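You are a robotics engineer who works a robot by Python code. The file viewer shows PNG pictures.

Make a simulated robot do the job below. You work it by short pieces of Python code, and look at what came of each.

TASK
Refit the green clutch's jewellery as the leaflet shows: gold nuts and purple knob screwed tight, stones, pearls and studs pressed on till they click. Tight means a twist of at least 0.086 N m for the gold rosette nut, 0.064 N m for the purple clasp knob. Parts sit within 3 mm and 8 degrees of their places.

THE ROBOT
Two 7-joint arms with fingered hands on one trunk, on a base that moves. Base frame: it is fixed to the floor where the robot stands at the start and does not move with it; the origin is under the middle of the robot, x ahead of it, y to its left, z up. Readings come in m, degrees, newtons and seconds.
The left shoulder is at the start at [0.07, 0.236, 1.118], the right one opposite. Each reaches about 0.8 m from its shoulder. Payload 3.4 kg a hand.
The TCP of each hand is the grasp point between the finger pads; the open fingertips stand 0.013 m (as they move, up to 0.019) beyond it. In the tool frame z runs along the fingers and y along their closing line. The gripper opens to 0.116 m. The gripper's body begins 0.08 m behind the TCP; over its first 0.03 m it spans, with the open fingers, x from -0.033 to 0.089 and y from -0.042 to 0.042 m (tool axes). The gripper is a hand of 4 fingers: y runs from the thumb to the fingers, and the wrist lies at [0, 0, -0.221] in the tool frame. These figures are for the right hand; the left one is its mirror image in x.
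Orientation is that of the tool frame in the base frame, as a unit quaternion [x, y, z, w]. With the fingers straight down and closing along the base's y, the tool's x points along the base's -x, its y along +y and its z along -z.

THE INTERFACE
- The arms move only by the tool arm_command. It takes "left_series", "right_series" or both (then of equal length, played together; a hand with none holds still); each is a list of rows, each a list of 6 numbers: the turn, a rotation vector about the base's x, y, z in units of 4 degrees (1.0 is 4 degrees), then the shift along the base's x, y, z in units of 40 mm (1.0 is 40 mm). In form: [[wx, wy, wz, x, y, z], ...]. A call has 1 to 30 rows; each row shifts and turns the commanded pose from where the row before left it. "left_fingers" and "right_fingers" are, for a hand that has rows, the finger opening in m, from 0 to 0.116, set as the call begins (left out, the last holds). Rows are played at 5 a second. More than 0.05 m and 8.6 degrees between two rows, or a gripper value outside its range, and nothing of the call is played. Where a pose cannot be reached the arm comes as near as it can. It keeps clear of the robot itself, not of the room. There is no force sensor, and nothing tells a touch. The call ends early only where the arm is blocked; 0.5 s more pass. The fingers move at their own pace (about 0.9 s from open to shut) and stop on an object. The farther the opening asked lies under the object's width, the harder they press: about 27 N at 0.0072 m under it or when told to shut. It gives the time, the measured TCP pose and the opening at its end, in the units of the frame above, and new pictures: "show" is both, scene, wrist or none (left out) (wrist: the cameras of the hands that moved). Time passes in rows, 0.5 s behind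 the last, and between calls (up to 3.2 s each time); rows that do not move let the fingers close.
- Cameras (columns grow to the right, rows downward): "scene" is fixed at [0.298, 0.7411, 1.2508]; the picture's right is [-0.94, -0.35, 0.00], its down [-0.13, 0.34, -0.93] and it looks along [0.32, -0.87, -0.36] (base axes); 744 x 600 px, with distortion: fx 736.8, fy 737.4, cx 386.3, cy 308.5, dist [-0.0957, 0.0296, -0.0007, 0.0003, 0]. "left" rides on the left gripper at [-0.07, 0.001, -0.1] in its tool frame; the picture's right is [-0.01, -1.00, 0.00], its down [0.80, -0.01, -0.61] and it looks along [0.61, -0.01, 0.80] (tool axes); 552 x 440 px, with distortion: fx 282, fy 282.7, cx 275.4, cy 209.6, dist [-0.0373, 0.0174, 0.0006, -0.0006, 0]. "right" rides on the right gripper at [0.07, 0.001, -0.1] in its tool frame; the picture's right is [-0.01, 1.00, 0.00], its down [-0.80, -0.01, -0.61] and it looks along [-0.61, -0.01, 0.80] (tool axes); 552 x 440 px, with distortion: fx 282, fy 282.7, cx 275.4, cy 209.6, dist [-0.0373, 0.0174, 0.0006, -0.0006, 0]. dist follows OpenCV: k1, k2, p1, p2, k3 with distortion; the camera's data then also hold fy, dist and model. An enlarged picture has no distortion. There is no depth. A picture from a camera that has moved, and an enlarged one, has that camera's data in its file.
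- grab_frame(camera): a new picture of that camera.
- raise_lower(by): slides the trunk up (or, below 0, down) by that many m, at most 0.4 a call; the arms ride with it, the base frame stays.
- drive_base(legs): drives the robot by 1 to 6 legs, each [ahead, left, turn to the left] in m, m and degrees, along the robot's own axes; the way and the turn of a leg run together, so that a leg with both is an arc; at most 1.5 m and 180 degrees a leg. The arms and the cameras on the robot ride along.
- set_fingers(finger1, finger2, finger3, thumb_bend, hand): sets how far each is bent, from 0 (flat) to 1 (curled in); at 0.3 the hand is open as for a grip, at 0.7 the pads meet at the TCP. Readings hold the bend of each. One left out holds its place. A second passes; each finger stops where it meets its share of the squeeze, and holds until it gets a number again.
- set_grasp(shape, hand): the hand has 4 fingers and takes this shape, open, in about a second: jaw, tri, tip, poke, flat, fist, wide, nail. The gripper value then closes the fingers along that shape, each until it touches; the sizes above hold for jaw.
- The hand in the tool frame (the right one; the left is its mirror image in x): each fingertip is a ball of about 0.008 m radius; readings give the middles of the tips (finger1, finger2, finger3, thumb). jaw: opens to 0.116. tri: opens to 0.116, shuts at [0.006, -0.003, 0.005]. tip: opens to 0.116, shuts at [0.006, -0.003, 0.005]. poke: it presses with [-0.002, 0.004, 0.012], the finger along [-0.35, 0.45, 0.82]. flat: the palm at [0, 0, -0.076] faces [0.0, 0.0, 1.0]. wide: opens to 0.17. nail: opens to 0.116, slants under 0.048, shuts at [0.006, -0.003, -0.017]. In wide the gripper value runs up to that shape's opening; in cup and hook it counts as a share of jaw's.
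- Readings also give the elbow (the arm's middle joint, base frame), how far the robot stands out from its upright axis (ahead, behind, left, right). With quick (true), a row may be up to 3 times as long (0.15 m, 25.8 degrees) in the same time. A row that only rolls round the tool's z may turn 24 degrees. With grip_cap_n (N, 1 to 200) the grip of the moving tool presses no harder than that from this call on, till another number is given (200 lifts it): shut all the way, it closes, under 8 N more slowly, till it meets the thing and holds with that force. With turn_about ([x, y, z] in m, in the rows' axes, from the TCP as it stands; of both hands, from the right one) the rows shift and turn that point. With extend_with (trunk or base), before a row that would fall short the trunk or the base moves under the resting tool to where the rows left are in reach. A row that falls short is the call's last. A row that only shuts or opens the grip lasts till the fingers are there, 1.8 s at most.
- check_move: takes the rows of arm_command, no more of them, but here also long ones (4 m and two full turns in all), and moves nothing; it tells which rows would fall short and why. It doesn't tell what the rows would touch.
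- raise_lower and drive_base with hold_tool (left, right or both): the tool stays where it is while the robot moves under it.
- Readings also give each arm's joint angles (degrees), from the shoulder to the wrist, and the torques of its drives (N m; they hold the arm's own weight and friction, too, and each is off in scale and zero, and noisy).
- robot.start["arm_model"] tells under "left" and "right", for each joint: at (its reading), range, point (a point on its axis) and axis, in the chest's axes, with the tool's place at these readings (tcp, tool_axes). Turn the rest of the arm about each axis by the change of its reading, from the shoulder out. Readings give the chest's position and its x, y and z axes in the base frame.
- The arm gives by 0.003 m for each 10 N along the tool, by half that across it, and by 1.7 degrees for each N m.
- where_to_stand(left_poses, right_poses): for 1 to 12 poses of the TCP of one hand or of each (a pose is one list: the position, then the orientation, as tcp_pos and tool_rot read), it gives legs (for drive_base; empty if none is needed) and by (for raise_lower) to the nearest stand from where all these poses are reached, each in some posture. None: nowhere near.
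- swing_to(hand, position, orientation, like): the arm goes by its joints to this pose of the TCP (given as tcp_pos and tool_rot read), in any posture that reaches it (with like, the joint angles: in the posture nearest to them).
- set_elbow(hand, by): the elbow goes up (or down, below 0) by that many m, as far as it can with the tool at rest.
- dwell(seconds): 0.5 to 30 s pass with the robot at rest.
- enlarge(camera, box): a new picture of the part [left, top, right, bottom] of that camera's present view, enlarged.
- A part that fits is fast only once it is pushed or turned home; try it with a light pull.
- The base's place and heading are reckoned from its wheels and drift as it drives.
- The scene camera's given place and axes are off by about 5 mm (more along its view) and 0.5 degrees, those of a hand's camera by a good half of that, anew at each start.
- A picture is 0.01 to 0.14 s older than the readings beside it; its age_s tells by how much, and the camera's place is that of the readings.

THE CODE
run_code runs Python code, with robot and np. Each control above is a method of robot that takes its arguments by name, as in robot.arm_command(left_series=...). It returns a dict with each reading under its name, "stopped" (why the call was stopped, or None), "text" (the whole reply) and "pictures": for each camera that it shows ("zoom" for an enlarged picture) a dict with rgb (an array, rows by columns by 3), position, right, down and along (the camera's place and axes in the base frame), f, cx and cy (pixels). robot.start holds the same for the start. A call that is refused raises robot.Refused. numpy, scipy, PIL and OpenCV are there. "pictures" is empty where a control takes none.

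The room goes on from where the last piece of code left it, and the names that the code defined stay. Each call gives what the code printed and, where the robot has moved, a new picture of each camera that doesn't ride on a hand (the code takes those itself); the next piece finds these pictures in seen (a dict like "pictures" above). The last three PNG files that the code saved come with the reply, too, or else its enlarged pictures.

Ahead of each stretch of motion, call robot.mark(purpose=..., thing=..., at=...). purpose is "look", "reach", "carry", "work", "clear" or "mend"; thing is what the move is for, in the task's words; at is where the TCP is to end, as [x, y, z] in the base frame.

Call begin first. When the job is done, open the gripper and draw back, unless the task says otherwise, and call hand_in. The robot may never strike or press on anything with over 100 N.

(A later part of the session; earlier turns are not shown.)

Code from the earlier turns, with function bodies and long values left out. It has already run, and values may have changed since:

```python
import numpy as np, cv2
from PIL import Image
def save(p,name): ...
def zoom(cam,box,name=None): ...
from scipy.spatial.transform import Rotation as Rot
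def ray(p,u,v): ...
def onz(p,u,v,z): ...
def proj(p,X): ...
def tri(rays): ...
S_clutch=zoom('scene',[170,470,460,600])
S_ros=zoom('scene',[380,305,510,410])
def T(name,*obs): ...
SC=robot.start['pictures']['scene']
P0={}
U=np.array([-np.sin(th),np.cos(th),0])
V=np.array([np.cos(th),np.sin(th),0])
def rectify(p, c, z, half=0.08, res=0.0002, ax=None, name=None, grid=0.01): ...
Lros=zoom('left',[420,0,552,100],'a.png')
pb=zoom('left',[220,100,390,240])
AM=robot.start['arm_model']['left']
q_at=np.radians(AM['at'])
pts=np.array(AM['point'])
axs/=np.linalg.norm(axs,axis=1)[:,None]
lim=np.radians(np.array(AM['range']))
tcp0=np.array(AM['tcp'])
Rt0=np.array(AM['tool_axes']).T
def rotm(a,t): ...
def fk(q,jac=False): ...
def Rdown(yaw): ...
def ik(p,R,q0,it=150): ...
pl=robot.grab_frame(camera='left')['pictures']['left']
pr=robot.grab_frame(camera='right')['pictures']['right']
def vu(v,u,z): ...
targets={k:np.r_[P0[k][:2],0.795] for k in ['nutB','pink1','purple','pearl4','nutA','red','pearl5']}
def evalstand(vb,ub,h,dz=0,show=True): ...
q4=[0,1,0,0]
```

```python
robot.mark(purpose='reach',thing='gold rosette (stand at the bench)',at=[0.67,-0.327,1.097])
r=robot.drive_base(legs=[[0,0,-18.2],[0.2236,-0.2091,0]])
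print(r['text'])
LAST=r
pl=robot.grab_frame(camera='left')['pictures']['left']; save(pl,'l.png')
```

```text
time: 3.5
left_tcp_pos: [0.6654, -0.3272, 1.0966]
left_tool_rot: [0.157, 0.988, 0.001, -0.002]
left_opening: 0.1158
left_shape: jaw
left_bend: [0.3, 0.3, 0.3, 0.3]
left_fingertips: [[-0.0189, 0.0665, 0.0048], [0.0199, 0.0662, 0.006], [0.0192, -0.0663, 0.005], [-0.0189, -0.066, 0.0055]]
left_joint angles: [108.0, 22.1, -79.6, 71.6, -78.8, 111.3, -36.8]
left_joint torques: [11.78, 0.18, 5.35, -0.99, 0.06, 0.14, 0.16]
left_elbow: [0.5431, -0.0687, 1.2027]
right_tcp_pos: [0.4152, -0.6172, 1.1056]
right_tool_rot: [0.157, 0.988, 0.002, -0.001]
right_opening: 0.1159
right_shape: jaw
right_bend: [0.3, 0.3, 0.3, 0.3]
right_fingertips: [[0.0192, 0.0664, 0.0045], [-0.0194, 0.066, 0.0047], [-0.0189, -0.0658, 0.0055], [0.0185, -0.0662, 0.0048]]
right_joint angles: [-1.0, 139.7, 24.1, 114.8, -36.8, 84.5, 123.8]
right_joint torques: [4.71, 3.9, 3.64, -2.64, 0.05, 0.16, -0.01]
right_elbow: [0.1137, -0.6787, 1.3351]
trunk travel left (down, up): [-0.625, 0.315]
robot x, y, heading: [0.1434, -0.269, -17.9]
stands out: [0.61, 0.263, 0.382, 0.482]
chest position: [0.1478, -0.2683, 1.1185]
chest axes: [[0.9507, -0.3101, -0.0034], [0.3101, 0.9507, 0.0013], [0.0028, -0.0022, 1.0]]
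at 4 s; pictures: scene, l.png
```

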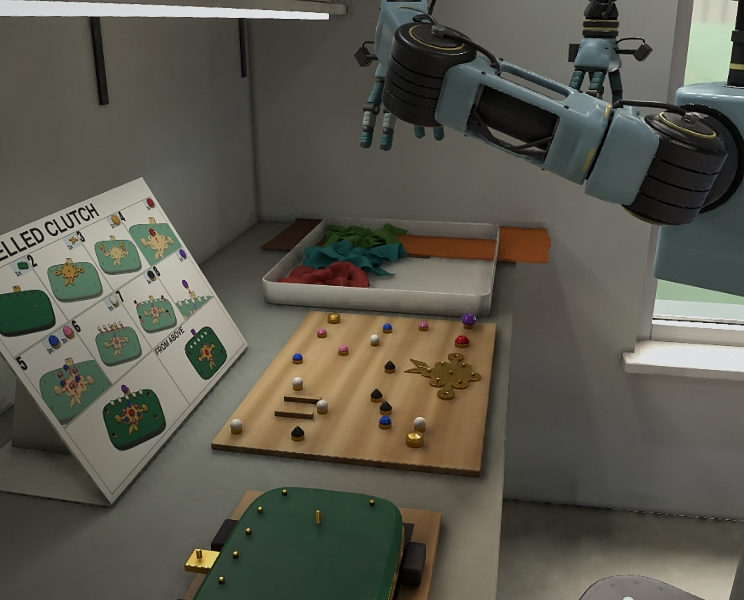

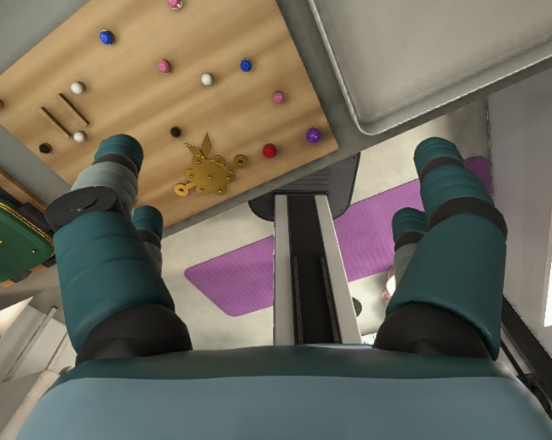

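```python
import pickle,copy
def toolR(r): return Rot.from_quat(r['left_tool_rot']).as_matrix()
def yawof(R): return np.degrees(np.arctan2(-R[1,0],-R[0,0]))
CMD={'p':np.array(LAST['left_tcp_pos']),'R':toolR(LAST)}
def rows_for(poses):
    p,R=CMD['p'].copy(),CMD['R'].copy(); rows=[]
    for pp,RR in poses:
        w=Rot.from_matrix(RR@R.T).as_rotvec(degrees=True)/4; d=(np.asarray(pp)-p)/0.04
        rows.append([float(x) for x in np.r_[w,d]]); p,R=np.asarray(pp,float),RR
    return rows
def status(r):
    R=toolR(r); e=Rot.from_matrix(R@CMD['R'].T).as_rotvec(degrees=True)
    print('t',r['time'],'tcp',r['left_tcp_pos'],'err mm',np.round((np.array(r['left_tcp_pos'])-CMD['p'])*1e3,1),'rot err',np.round(e,2),'yaw',round(yawof(R),1),'open',r['left_opening'],'stop',r['stopped'])
    print('   q',r['left_joint angles'],'tau',r['left_joint torques'],'elb z',r['left_elbow'][2],'chest z',r['chest position'][2])
LOG=[]
def play(poses,fingers=None,quiet=False,**kw):
    global LAST
    for i in range(0,len(poses),30):
        ch=poses[i:i+30]; a=dict(left_series=rows_for(ch),**kw)
        if fingers is not None and i==0: a['left_fingers']=float(fingers)
        r=robot.arm_command(**a); LAST=r
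        CMD['p'],CMD['R']=np.array(ch[-1][0],float),ch[-1][1]
        LOG.append((copy.deepcopy(CMD),{k:v for k,v in r.items() if k!='pictures'}))
        if r['stopped']:
            print('STOPPED',r['text']); break
    if not quiet: status(r)
    return r
def line(p1,R1,n=None,p0=None,R0=None,step=0.045,ang=8.0,ease=False):
    p0=CMD['p'] if p0 is None else np.asarray(p0,float); R0=CMD['R'] if R0 is None else R0
    p1=np.asarray(p1,float); w=Rot.from_matrix(R1@R0.T).as_rotvec()
    k=1.5 if ease else 1
    if n is None: n=int(max(1,np.ceil(k*np.linalg.norm(p1-p0)/step-1e-6),np.ceil(k*np.degrees(np.linalg.norm(w))/ang-1e-6)))
    s=np.arange(1,n+1)/n
    if ease: s=3*s**2-2*s**3
    return [(p0+(p1-p0)*t,Rot.from_rotvec(w*t).as_matrix()@R0) for t in s]
def hold(n=1): return [(CMD['p'].copy(),CMD['R'].copy())]*n
SH=[]
def shot(name=None):
    r=robot.grab_frame(camera='left'); p=r['pictures']['left']
    s={'full':p,'cmd':copy.deepcopy(CMD),'r':{k:v for k,v in LAST.items() if k!='pictures'},'z':{}}
    SH.append(s)
    if name: save(p,name)
    return s
def zat(X,w=92,cam='left',name=None,key=None,full=None):
    p=full if full is not None else (SH[-1]['full'] if cam=='left' else SC)
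    u,v=proj(p,X); H,W=p['rgb'].shape[:2]; h=w*H/W
    l=np.clip(u-w/2,0,W-w); t=np.clip(v-h/2,0,H-h)
    z=zoom(cam,[l,t,l+w,t+h],name)
    if cam=='left' and key is not None: SH[-1]['z'][key]=z
    return z
s=shot()
zat([0.5355,-0.168,0.79],name='a.png',key='ros')
zat([0.58,-0.31,0.79],name='b.png',key='red')
zat([0.69,-0.24,0.79],w=110,name='c.png',key='mid');
print(robot.grab_frame(camera='left').keys())
```

```text
dict_keys(['stopped', 'text', 'taken', 'pictures'])
at 4 s; pictures: a.png, b.png, c.png
```

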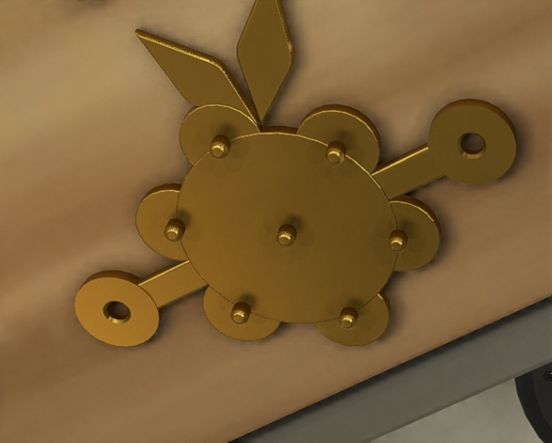

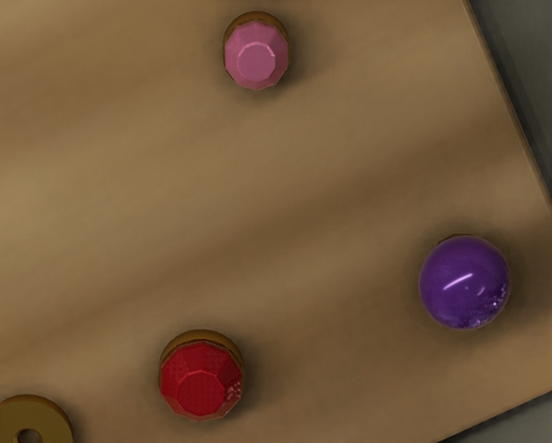

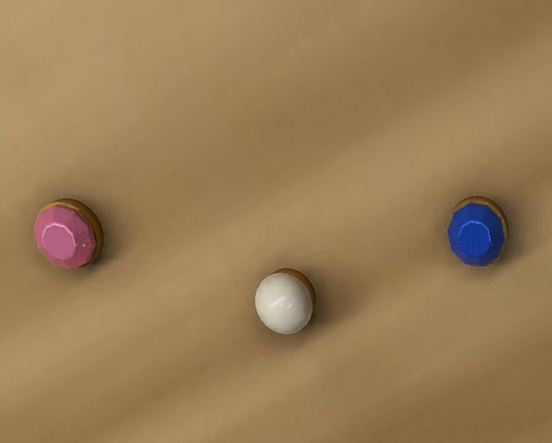

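```python
def vrect(p,X,half=0.016,res=0.0001,zc=0.008):
    # picture on the plane square to the view through X, with mm marks
    o=np.array(p['position']); C=np.array(X)+[0,0,zc]; d=C-o; d/=np.linalg.norm(d)
    rt=np.cross(d,[0,0,1.]); rt/=np.linalg.norm(rt); dn=np.cross(d,rt)
    n=int(round(2*half/res)); s=(np.arange(n)-n/2)*res
    G=C+s[None,:,None]*rt+s[:,None,None]*dn
    uv=proj(p,G.reshape(-1,3)).reshape(n,n,2).astype('float32')
    im=cv2.remap(np.asarray(p['rgb']).astype('uint8'),uv[...,0],uv[...,1],cv2.INTER_CUBIC)
    return im,np.degrees(np.arcsin(-d[2]))
ims=[]
for k in ['nutA','blue3','pearl5','stud4','red','purple']:
    X=np.r_[P0[k][:2],0.785]; z=zat(X,w=124,cam='scene'); im,el=vrect(z,X); print(k,round(el,1))
    im=np.clip(im.astype(float)*1.4,0,255).astype('uint8'); ims.append(im)
Image.fromarray(np.vstack([np.hstack(ims[:3]),np.hstack(ims[3:])])).save('a.png')
ims=[]
for X in ([0.5472,0.2421,0.826],[0.5955,0.2159,0.826],onz(S_clutch,78,420,0.816)):
    z=zat(X,w=124,cam='scene'); im,el=vrect(z,X); print(el); ims.append(np.clip(im.astype(float)*1.4,0,255).astype('uint8'))
Image.fromarray(np.hstack(ims)).save('b.png')
```

```text
nutA 31.2
blue3 29.9
pearl5 30.1
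stud4 30.6
red 23.5
purple 22.1
36.76959674987458
34.62568530644199
38.27089696570531
at 4 s; pictures: a.png, b.png
```

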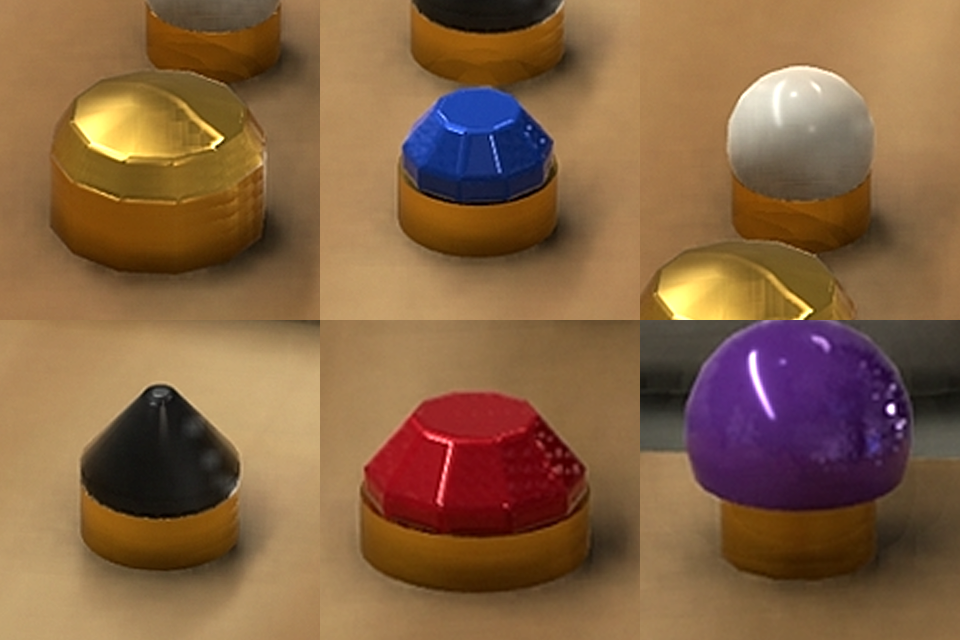

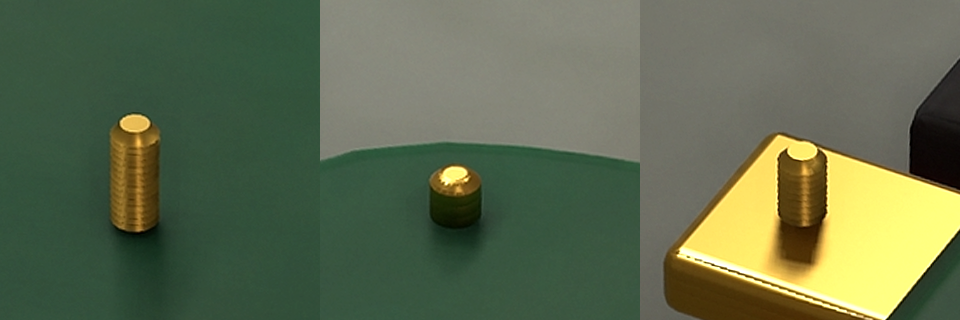

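```python
z=SH[0]['z']['ros']
hl=onz(z,116.5,310.5,0.789); hr=onz(z,472,143,0.789); c=(hl+hr)/2; print(hl,hr,c,np.linalg.norm(hl-hr),np.degrees(np.arctan2(-(hl-hr)[0],(hl-hr)[1])))
robot.mark(purpose='reach',thing='gold rosette',at=[float(c[0]),float(c[1]),0.798])
r=play(line([c[0],c[1],0.90],Rdown(9.2),ease=True),fingers=0.088)
s=shot('l.png'); zat(c,w=160,name='a.png',key='ros')
print(r['left_fingertips'])
```

```text
[ 0.5233 -0.11    0.789 ] [ 0.5428 -0.2289  0.789 ] [ 0.5331 -0.1695  0.789 ] 0.1204956083537991 9.336928395070602
t 6.6 tcp [0.5322, -0.167, 0.9002] err mm [-0.9  2.5  0.2] rot err [ 0.24 -0.1   0.09] yaw 9.3 open 0.0879 stop None
   q [97.4, 69.5, -96.7, 137.1, -88.3, 88.5, 4.7] tau [6.8, -0.37, 5.12, -0.49, 0.11, 0.12, -0.01] elb z 1.1303 chest z 1.1176
[[-0.0187, 0.0528, 0.0046], [0.0191, 0.0518, 0.0051], [0.0194, -0.0528, 0.0049], [-0.019, -0.0524, 0.0051]]
at 7 s; pictures: scene, l.png, a.png
```

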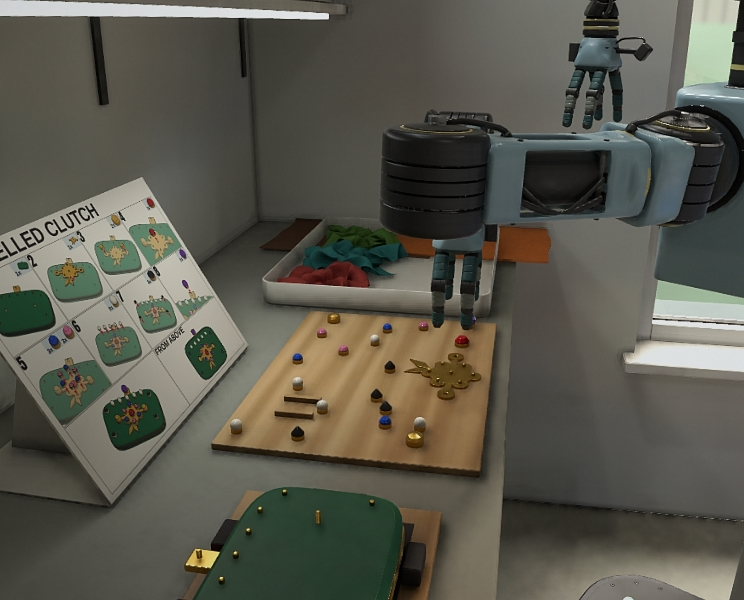

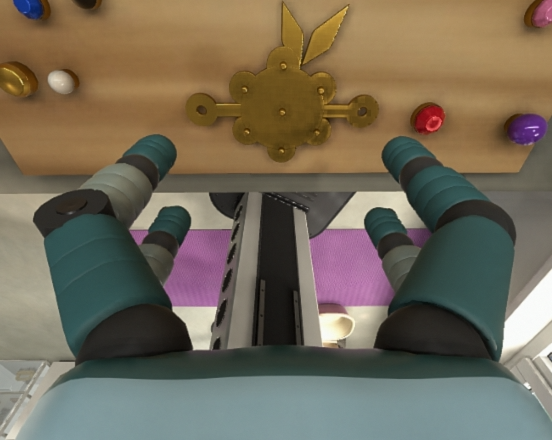

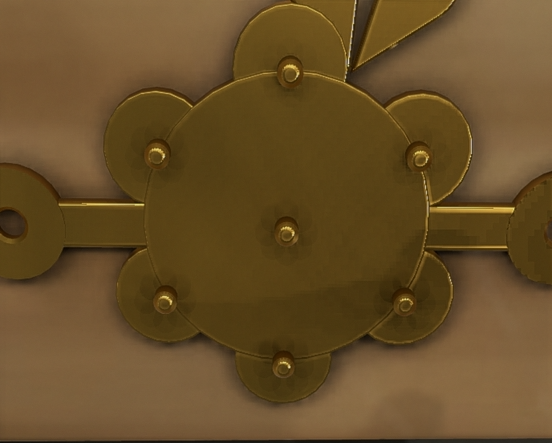

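```python
za=zat(hl,name='a.png',key='hl'); zb=zat(hr,name='b.png',key='hr')
z0=SH[0]['z']['ros']; z1=SH[1]['z']['ros']
o0=[(285,238),(217,149),(334,156),(398,243),(348,321),(239,316),(172,233)]
o1=[(287,234),(291,74),(421,158),(405,304),(284,368),(165,302),(157,155)]
for a,b in zip(o0,o1): T('pin',(z0,*a),(z1,*b))
print(LAST['text'])
for s in SH:
    p=s['full']; Rc=np.array([p['right'],p['down'],p['along']]).T; Rt=toolR(s['r'])
    print(Rt.T@(p['position']-np.array(s['r']['left_tcp_pos'])),(Rt.T@Rc).T.ravel())
```

```text
pin [ 0.5344 -0.1711  0.797 ] [0.0004 0.0004]
pin [ 0.5647 -0.166   0.7972] [0.0006 0.0006]
pin [ 0.5538 -0.1948  0.7972] [0.0002 0.0002]
pin [ 0.5232 -0.1998  0.7959] [0.0002 0.0002]
pin [ 0.504  -0.1762  0.7969] [0.0002 0.0002]
pin [ 0.5153 -0.1475  0.7976] [0.0002 0.0002]
pin [ 0.5456 -0.1425  0.7978] [0.0003 0.0003]
time: 6.6
left_tcp_pos: [0.5322, -0.167, 0.9002]
left_tool_rot: [-0.081, 0.997, 0.002, 0.001]
left_opening: 0.0879
left_shape: jaw
left_bend: [0.4, 0.4, 0.4, 0.39]
left_fingertips: [[-0.0187, 0.0528, 0.0046], [0.0191, 0.0518, 0.0051], [0.0194, -0.0528, 0.0049], [-0.019, -0.0524, 0.0051]]
left_joint angles: [97.4, 69.5, -96.7, 137.1, -88.3, 88.5, 4.7]
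left_joint torques: [6.8, -0.37, 5.12, -0.49, 0.11, 0.12, -0.01]
left_elbow: [0.4751, 0.1312, 1.1303]
right_tcp_pos: [0.4145, -0.6156, 1.1057]
right_tool_rot: [0.157, 0.988, 0.0, -0.001]
right_opening: 0.1159
right_shape: jaw
right_bend: [0.3, 0.3, 0.3, 0.3]
right_fingertips: [[0.0192, 0.0664, 0.0045], [-0.0194, 0.066, 0.0047], [-0.0189, -0.0658, 0.0055], [0.0185, -0.0662, 0.0048]]
right_joint angles: [-1.1, 139.8, 24.2, 114.6, -36.7, 84.6, 123.7]
right_joint torques: [4.31, 4.08, 3.59, -2.97, 0.03, 0.06, -0.06]
right_elbow: [0.1152, -0.6848, 1.3331]
left joints allow a turn about the tool's z of: [170.0, -160.0]
trunk travel left (down, up): [-0.625, 0.315]
robot x, y, heading: [0.1434, -0.269, -17.9]
stands out: [0.426, 0.263, 0.544, 0.48]
chest position: [0.1465, -0.2653, 1.1176]
chest axes: [[0.9507, -0.31, -0.0018], [0.31, 0.9507, -0.0001], [0.0017, -0.0004, 1.0]]
[-0.0682  0.0004 -0.1003] [-0.0093 -1.      0.0013  0.7963 -0.0083 -0.6049  0.6048 -0.0047  0.7964]
[-0.0681  0.0009 -0.0995] [-0.009  -1.     -0.0006  0.7954 -0.0068 -0.6061  0.6061 -0.0059  0.7954]
at 7 s; pictures: a.png, b.png
```

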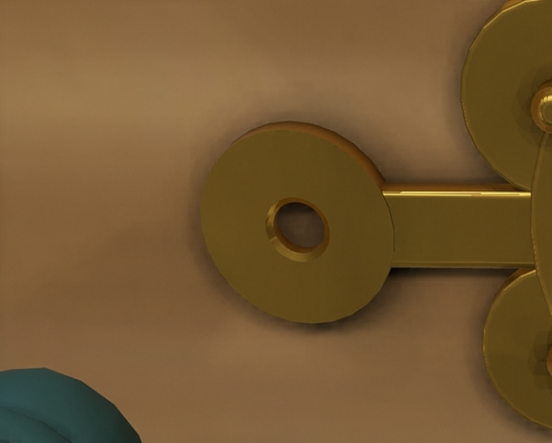

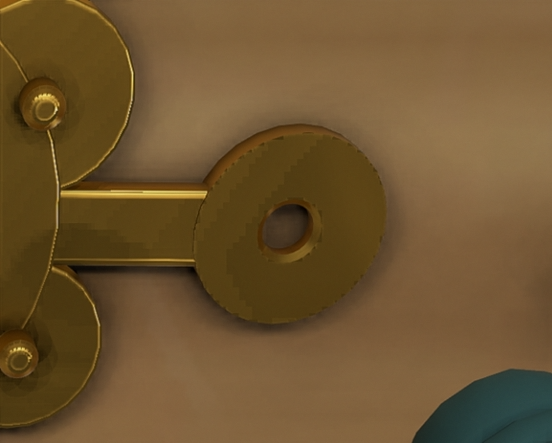

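```python
MT=np.array([-0.0682,0.0007,-0.0999]); MR=Rot.from_matrix(np.array([[-0.0091,-1,0.0003],[0.7958,-0.0075,-0.6055],[0.6055,-0.0053,0.7959]]).T).as_matrix()
def camR(p): return np.array([p['right'],p['down'],p['along']]).T
def toolpose(p):
    Rt=Rot.from_matrix(camR(p)).as_matrix()@MR.T; return np.array(p['position'])-Rt@MT,Rt
def circ(C,r,n=(0,0,1),k=48):
    n=np.array(n,float);n/=np.linalg.norm(n); a=np.cross(n,[1,0,0.1]);a/=np.linalg.norm(a);b=np.cross(n,a)
    t=np.linspace(0,2*np.pi,k); return np.array(C)+r*(np.cos(t)[:,None]*a+np.sin(t)[:,None]*b)
def sph(p,C,r):
    d=np.array(C)-p['position'];L=np.linalg.norm(d); return circ(np.array(C)-d*(r/L)**2,r*np.sqrt(1-(r/L)**2),d)
def overlay(p,curves,name=None,up=1,col=(255,0,255),gain=1.0):
    im=np.clip(np.asarray(p['rgb']).astype(float)*gain,0,255).astype('uint8')
    if up!=1: im=cv2.resize(im,None,fx=up,fy=up,interpolation=cv2.INTER_CUBIC)
    for c_ in curves:
        uv=(proj(p,np.atleast_2d(c_))+0.5)*up-0.5
        if len(uv)==1: cv2.drawMarker(im,tuple(int(round(x)) for x in uv[0]),col,cv2.MARKER_CROSS,9,1)
        else: cv2.polylines(im,[np.round(uv*16).astype('int32')],False,col,1,cv2.LINE_AA,4)
    if name: Image.fromarray(im).save(name)
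    return im
tp,Rt=toolpose(SH[-1]['full']); print(tp)
ims=[]
for f in LAST['left_fingertips']:
    C=tp+Rt@np.array(f); z=zat(C); ims.append(overlay(z,[sph(z,C,0.008),C],gain=1.5))
Image.fromarray(np.vstack([np.hstack(ims[:2]),np.hstack(ims[2:])])).save('a.png')
```

```text
[ 0.532  -0.1669  0.8999]
at 7 s; pictures: a.png
```

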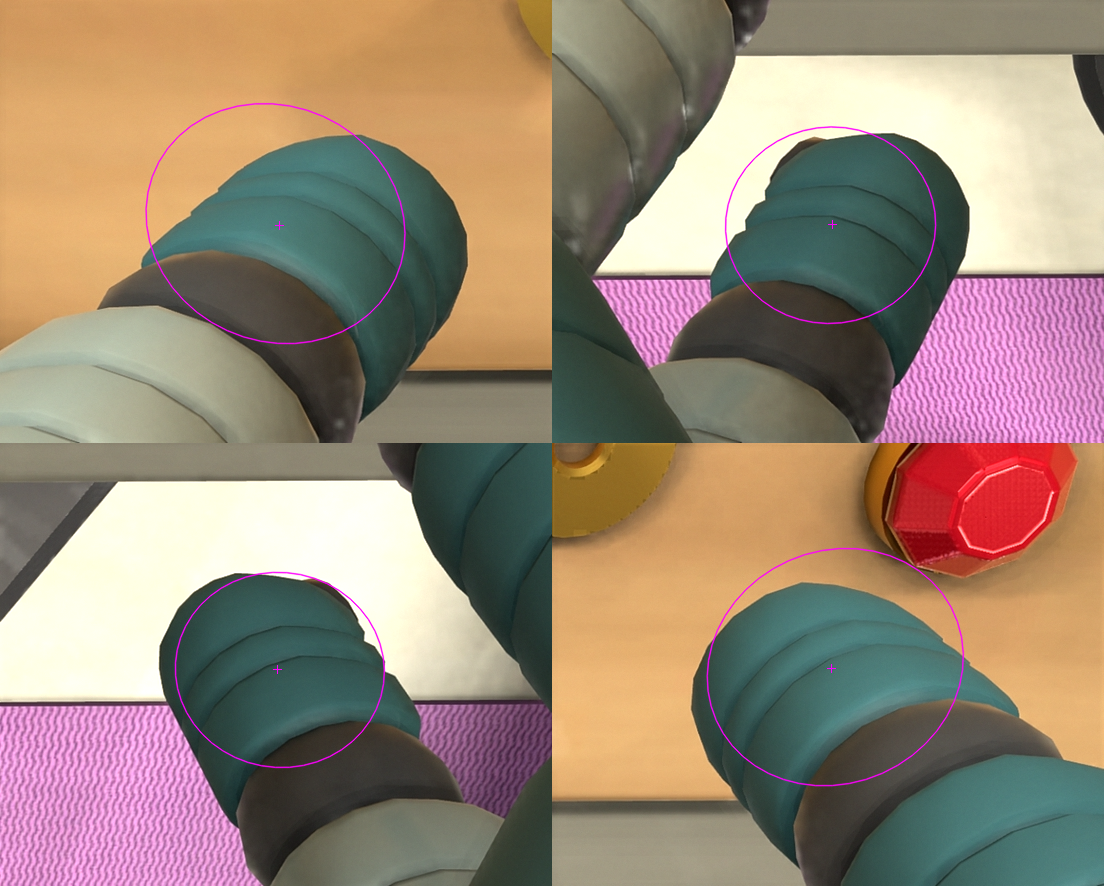

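```python
c=np.array([0.5344,-0.1711,0])+0.003*V+0.001*U
off=np.array([-0.001,0.0026,0])
r=play(line(np.r_[(c-off)[:2],0.815],Rdown(9.3),ease=True,n=5))
s=shot('l.png'); zat(np.r_[c[:2],0.795],w=230,name='a.png',key='ros')
zat(np.r_[c[:2],0.80],w=124,cam='scene',name='b.png');
```

```text
t 8.1 tcp [0.5346, -0.1701, 0.8159] err mm [-3.6  2.1  0.9] rot err [ 0.24 -0.1  -0.01] yaw 9.3 open 0.088 stop None
   q [86.5, 66.5, -103.5, 133.4, -102.9, 79.2, 5.7] tau [6.16, 0.44, 4.61, 0.68, -0.05, -0.03, 0.1] elb z 1.1024 chest z 1.1176
at 8 s; pictures: scene, l.png, a.png, b.png
```

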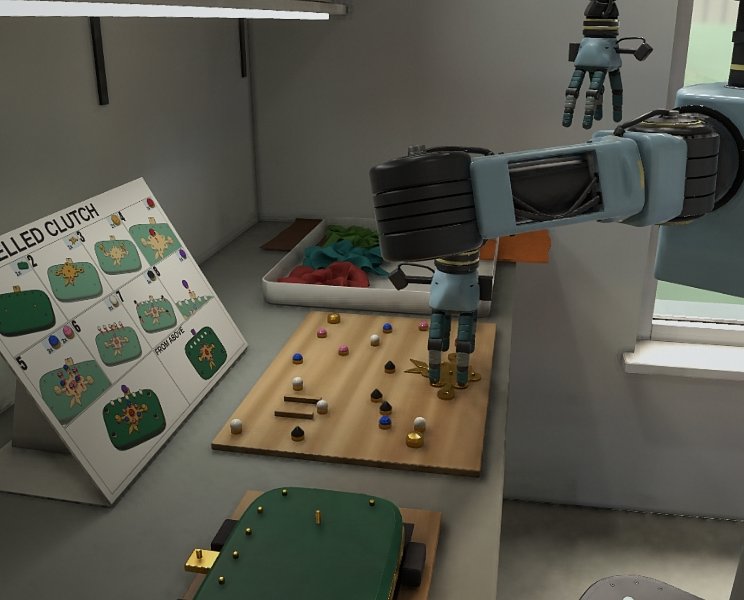

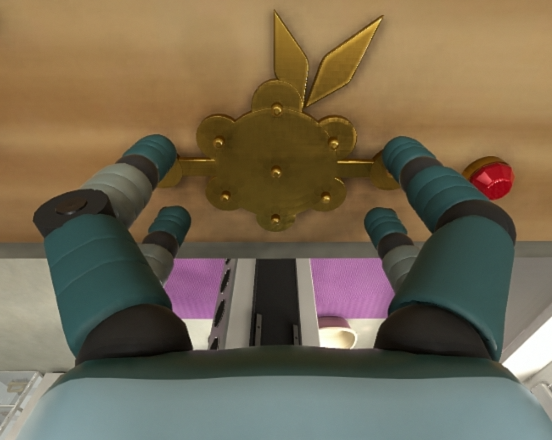

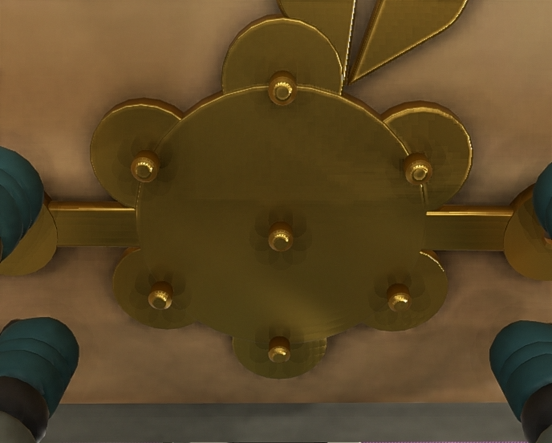

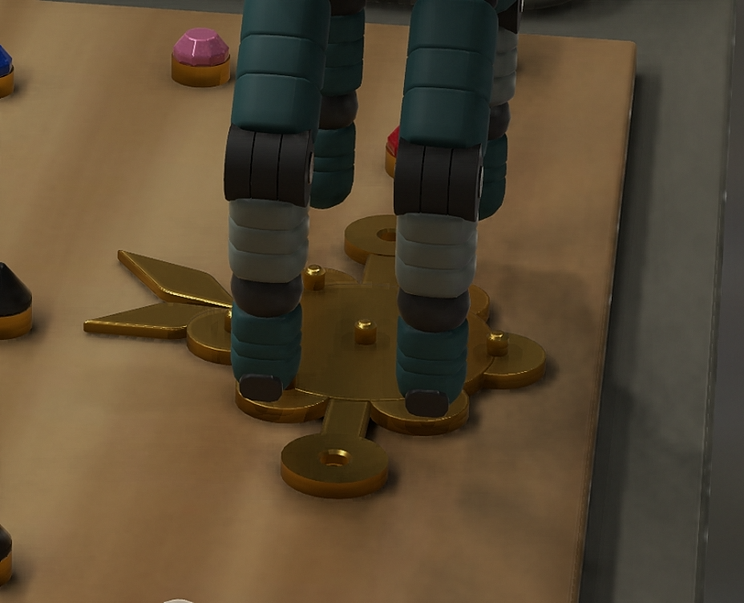

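```python
print(toolpose(SH[-1]['full'])[0],CMD['p'])
s=shot(); print(toolpose(s['full'])[0])
z2=SH[2]['z']['ros']
o2=[(280,240),(283,91),(419,168),(399,300),(279,353),(160,299),(144,168)]
for a,b,c_ in zip(o0,o1,o2): T('pin',(z0,*a),(z1,*b),(z2,*c_))
for a,b,c_ in zip(o0,o1,o2): T('pin12',(z1,*b),(z2,*c_))
zs=zat([0.5346,-0.17,0.80],w=124,cam='scene')
tp,Rt=toolpose(s['full'])
cur=[sph(zs,tp+Rt@np.array(f),0.008) for f in LAST['left_fingertips']]
Xs=[tri([ray(z0,*a),ray(z1,*b),ray(z2,*c_)])[0] for a,b,c_ in zip(o0,o1,o2)]
overlay(zs,cur+Xs,'a.png',up=2,gain=1.5);
```

```text
[ 0.5348 -0.1705  0.8157] [ 0.5382 -0.1722  0.815 ]
[ 0.5348 -0.1705  0.8157]
pin [ 0.5342 -0.1709  0.7963] [0.0003 0.0005 0.0003]
pin [ 0.5646 -0.166   0.7971] [0.0007 0.0006 0.0002]
pin [ 0.5537 -0.1945  0.7961] [0.0002 0.0007 0.0007]
pin [ 0.5229 -0.1996  0.7949] [0.0002 0.0005 0.0004]
pin [ 0.5035 -0.1759  0.7955] [0.0003 0.0006 0.0006]
pin [ 0.5151 -0.1473  0.7967] [0.0003 0.0004 0.0005]
pin [ 0.5457 -0.1425  0.7976] [0.0003 0.0004 0.0003]
pin12 [ 0.533  -0.1711  0.7939] [0.0003 0.0003]
pin12 [ 0.5638 -0.1662  0.795 ] [0.0002 0.0002]
pin12 [ 0.5518 -0.1961  0.7896] [0.0003 0.0003]
pin12 [ 0.5214 -0.2004  0.792 ] [0.0003 0.0003]
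pin12 [ 0.5014 -0.1764  0.7921] [0.0003 0.0003]
pin12 [ 0.5134 -0.1473  0.7937] [0.0001 0.0001]
pin12 [ 0.5445 -0.1423  0.7946] [0.0001 0.0001]
at 8 s; pictures: a.png
```

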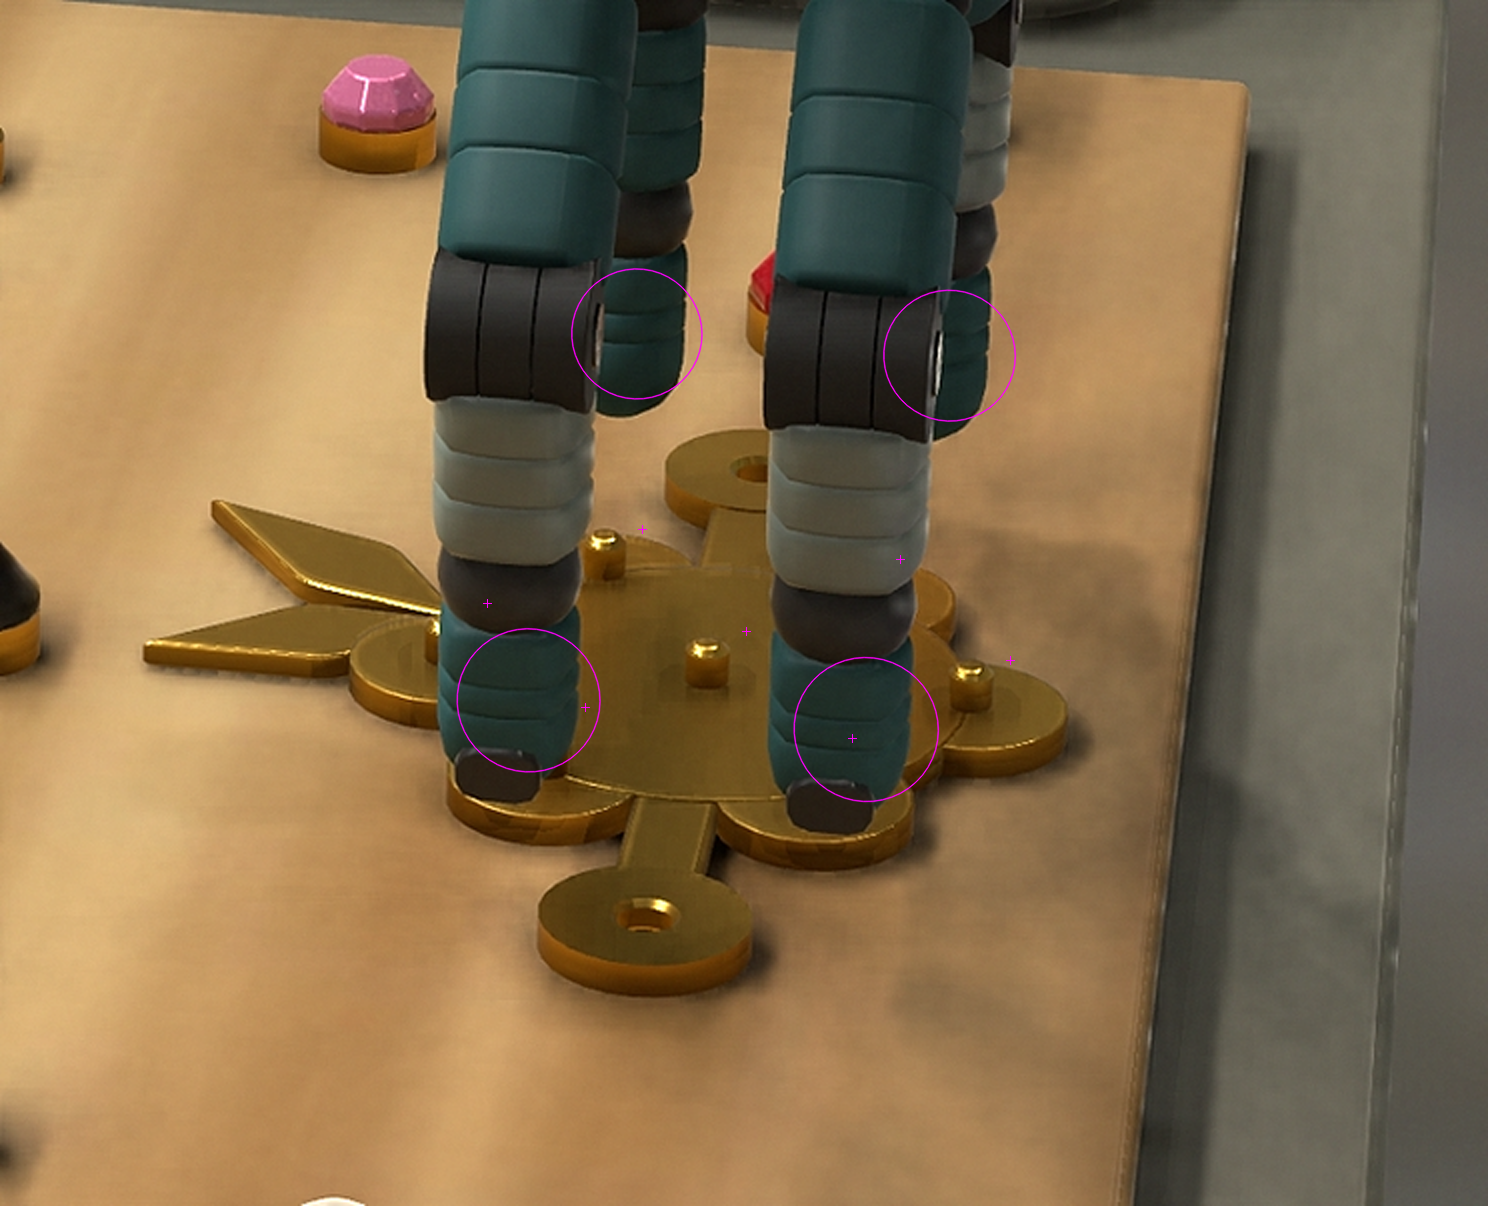

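```python
r=play(line(CMD['p']+[0.002,0.001,-0.016],CMD['R'],ease=True,n=4))
s=shot('l.png'); print(toolpose(s['full'])[0], r['left_fingertips'])
zat(np.r_[c[:2],0.80],w=124,cam='scene',name='b.png');
```

```text
t 9.2 tcp [0.538, -0.1697, 0.8016] err mm [-2.2  1.5  2.6] rot err [ 0.03 -0.34 -0.12] yaw 9.2 open 0.0877 stop None
   q [84.7, 66.2, -104.4, 131.9, -105.1, 77.2, 5.0] tau [5.09, -0.04, 3.93, 0.0, -0.05, -0.01, -0.02] elb z 1.0982 chest z 1.1175
[ 0.5382 -0.1696  0.8008] [[-0.0187, 0.0528, 0.0046], [0.019, 0.0519, 0.0037], [0.0194, -0.0528, 0.0049], [-0.019, -0.0524, 0.0051]]
at 9 s; pictures: scene, l.png, b.png
```

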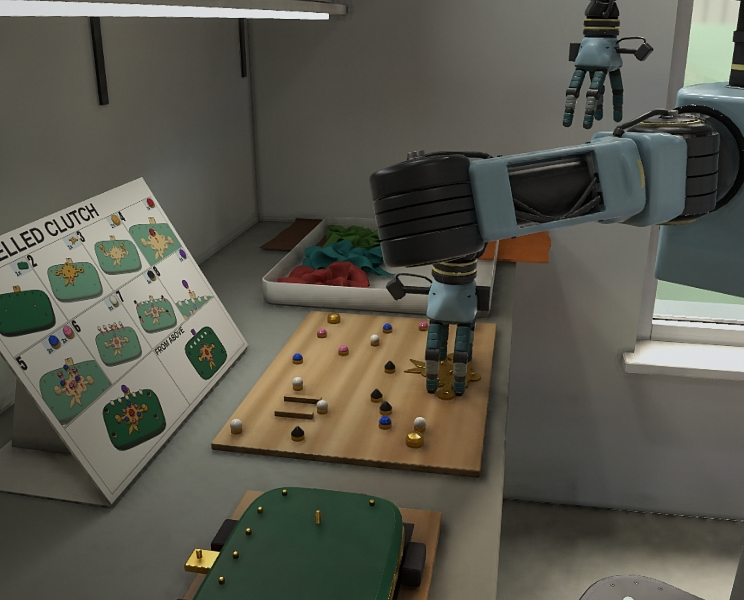

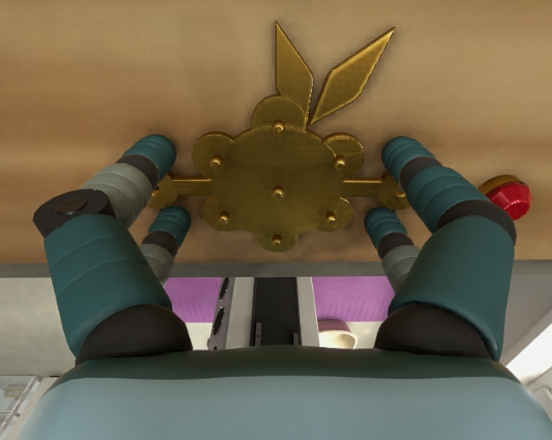

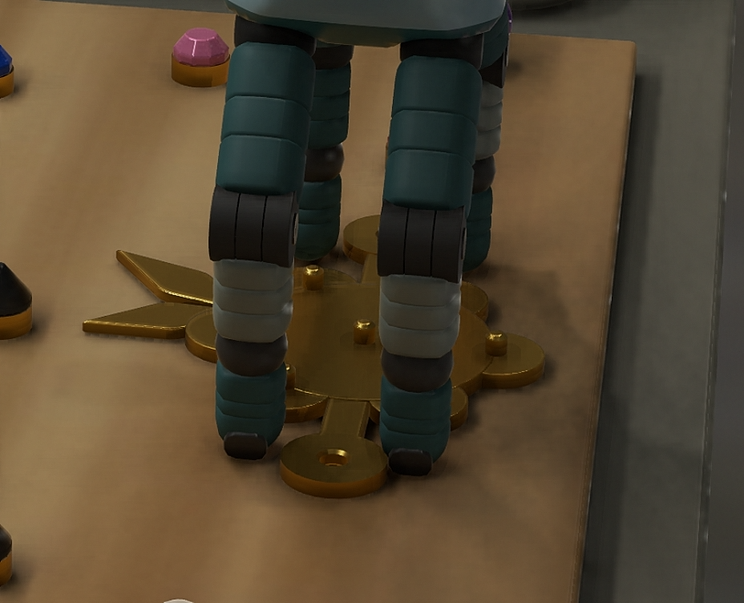

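```python
robot.mark(purpose='reach',thing='gold rosette',at=[0.5365,-0.1697,0.80])
r=play(line(CMD['p']+[-0.0015,-0.0002,0.0],CMD['R'],n=1)*1+line(CMD['p']+[-0.0015,-0.0002,0.0],CMD['R'],n=1)*3,fingers=0.05,grip_cap_n=10)
s=shot('l.png'); print(toolpose(s['full'])[0], r['left_fingertips']); print(r['text'])
zat(np.r_[c[:2],0.80],w=124,cam='scene',name='b.png');
```

```text
t 10.1 tcp [0.5385, -0.1695, 0.8027] err mm [-0.2  1.9  3.7] rot err [ 0.03 -0.34 -0.12] yaw 9.2 open 0.0673 stop None
   q [84.7, 66.2, -104.3, 132.2, -105.1, 77.4, 5.3] tau [4.12, -0.32, 3.09, 0.21, 0.17, 0.09, 0.14] elb z 1.0982 chest z 1.1174
[ 0.5378 -0.1691  0.8029] [[-0.0185, 0.041, 0.0053], [0.0192, 0.042, 0.0046], [0.0186, -0.0417, 0.0047], [-0.0193, -0.0425, 0.0043]]
time: 10.1
left_tcp_pos: [0.5385, -0.1695, 0.8027]
left_tool_rot: [-0.08, 0.997, 0.0, 0.003]
left_opening: 0.0673
left_shape: jaw
left_bend: [0.47, 0.47, 0.47, 0.47]
left_fingertips: [[-0.0185, 0.041, 0.0053], [0.0192, 0.042, 0.0046], [0.0186, -0.0417, 0.0047], [-0.0193, -0.0425, 0.0043]]
left_joint angles: [84.7, 66.2, -104.3, 132.2, -105.1, 77.4, 5.3]
left_joint torques: [4.12, -0.32, 3.09, 0.21, 0.17, 0.09, 0.14]
left_elbow: [0.4857, 0.1241, 1.0982]
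right_tcp_pos: [0.414, -0.6156, 1.1058]
right_tool_rot: [0.157, 0.988, 0.0, -0.001]
right_opening: 0.1159
right_shape: jaw
right_bend: [0.3, 0.3, 0.3, 0.3]
right_fingertips: [[0.0192, 0.0664, 0.0045], [-0.0194, 0.066, 0.0047], [-0.0189, -0.0658, 0.0055], [0.0185, -0.0662, 0.0048]]
right_joint angles: [-1.2, 139.9, 24.2, 114.6, -36.7, 84.5, 123.7]
right_joint torques: [4.39, 3.9, 3.62, -2.92, 0.04, 0.07, -0.09]
right_elbow: [0.1152, -0.6848, 1.3331]
left joints allow a turn about the tool's z of: [180.0, -170.0]
trunk travel left (down, up): [-0.625, 0.315]
robot x, y, heading: [0.1434, -0.269, -17.9]
stands out: [0.432, 0.263, 0.54, 0.48]
chest position: [0.1457, -0.2671, 1.1174]
chest axes: [[0.9507, -0.31, -0.0012], [0.31, 0.9507, 0.0002], [0.001, -0.0006, 1.0]]
at 10 s; pictures: scene, l.png, b.png
```

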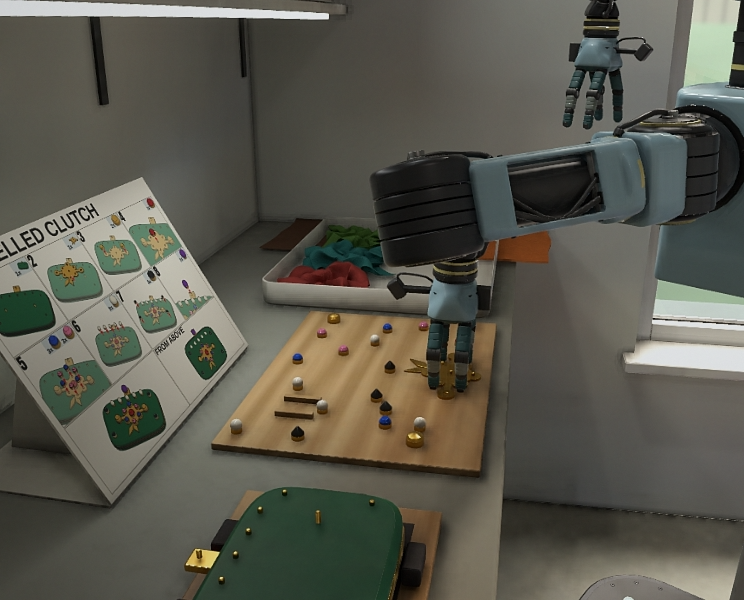

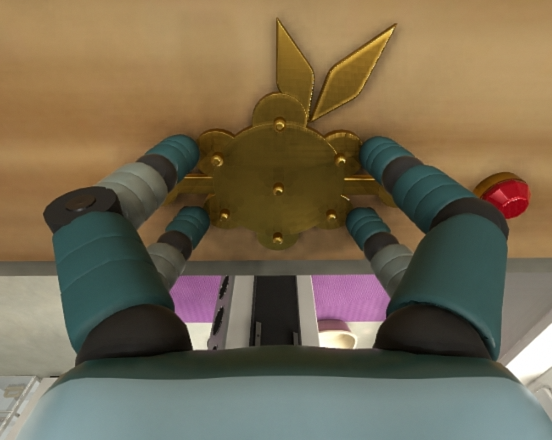

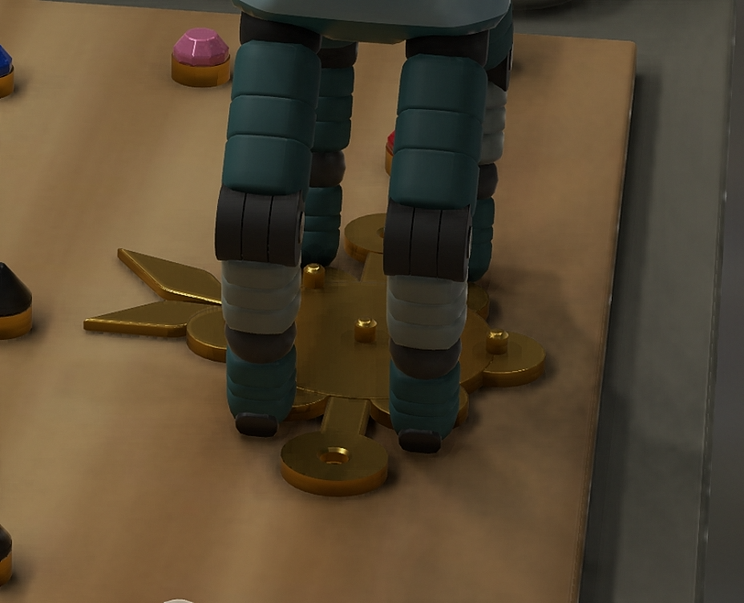

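```python
robot.mark(purpose='mend',thing='gold rosette',at=[0.552,-0.167,0.83])
p0=CMD['p'].copy()
ps=line(p0+[0,0,0.004],CMD['R'],n=1); ps+=line(p0+[0,0,0.028],CMD['R'],n=2,p0=ps[-1][0])
# pinch middle: between centre pin and the pin by the leaves
mid=np.array([0.5367,-0.1695,0])+0.0155*V
Rn=Rdown(-80.8); tgt=mid-Rn@np.array([-0.006,-0.003,0]); tgt[2]=0.835
ps+=line(tgt-np.array([-0.002,0.002,0]),Rn,p0=ps[-1][0],n=11,ang=8.5)
r=play(ps,fingers=0.08)
r=robot.set_grasp(shape='nail',hand='left'); LAST=r; status(r); print(r['left_fingertips'])
s=shot('l.png')
```

```text
t 13.5 tcp [0.555, -0.1597, 0.8349] err mm [-1.   2.7 -0.1] rot err [-0.09  0.07  0.21] yaw -80.6 open 0.0783 stop None
   q [91.7, 68.8, -104.7, 131.3, -98.3, 79.7, -89.5] tau [6.85, -0.84, 4.87, -0.16, 0.01, 0.07, 0.04] elb z 1.1164 chest z 1.1192
t 14.4 tcp [0.555, -0.1597, 0.8349] err mm [-1.   2.7 -0.1] rot err [-0.01  0.16  0.29] yaw -80.5 open 0.1137 stop None
   q [91.7, 68.8, -104.7, 131.3, -98.3, 79.7, -89.4] tau [6.58, -0.61, 5.32, 0.43, 0.08, 0.06, 0.1] elb z 1.1164 chest z 1.1192
[[-0.0185, 0.065, 0.0047], [0.0191, 0.0658, 0.0043], [0.0192, -0.0648, 0.0035], [-0.0177, -0.065, 0.0042]]
at 14 s; pictures: scene, l.png
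```

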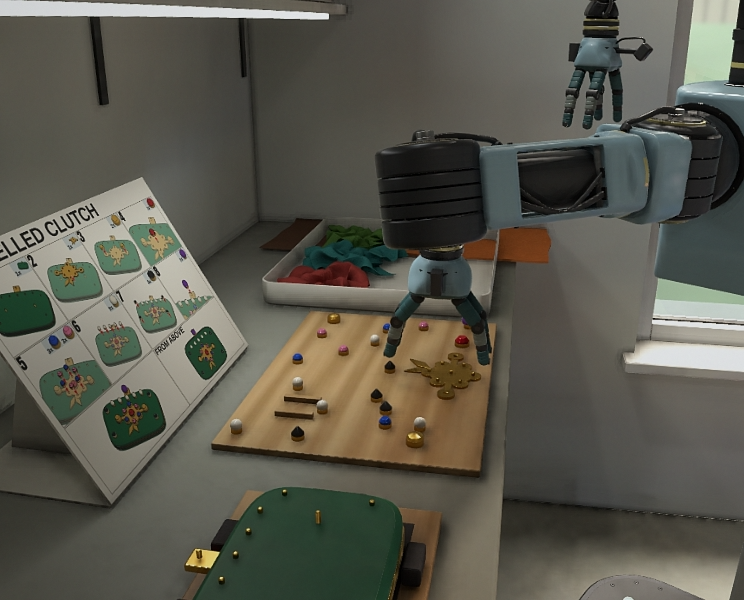

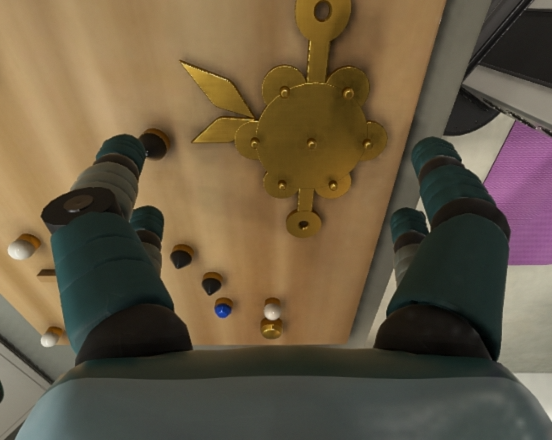

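```python
zat([0.535,-0.171,0.796],w=140,key='ros',name='c.png')
robot.mark(purpose='reach',thing='gold rosette',at=[0.555,-0.16,0.79])
r=play(line(CMD['p']+[0,0,-0.010],CMD['R'],n=4),fingers=0.046); print(r['left_fingertips'],r['left_bend'])
s=shot('l.png'); zat([0.552,-0.167,0.825],w=124,cam='scene',name='b.png');
```

```text
t 15.8 tcp [0.5531, -0.1602, 0.8257] err mm [-2.9  2.2  0.7] rot err [0.06 0.25 0.29] yaw -80.5 open 0.0522 stop None
   q [90.4, 68.3, -105.4, 130.8, -99.7, 78.6, -89.1] tau [6.33, 0.17, 4.53, 0.29, 0.0, 0.04, 0.11] elb z 1.1113 chest z 1.1192
[[-0.0191, 0.03, -0.01], [0.0186, 0.0289, -0.0107], [0.0188, -0.0288, -0.0115], [-0.0191, -0.0306, -0.0113]] [0.56, 0.57, 0.57, 0.48]
at 16 s; pictures: scene, c.png, l.png, b.png
```

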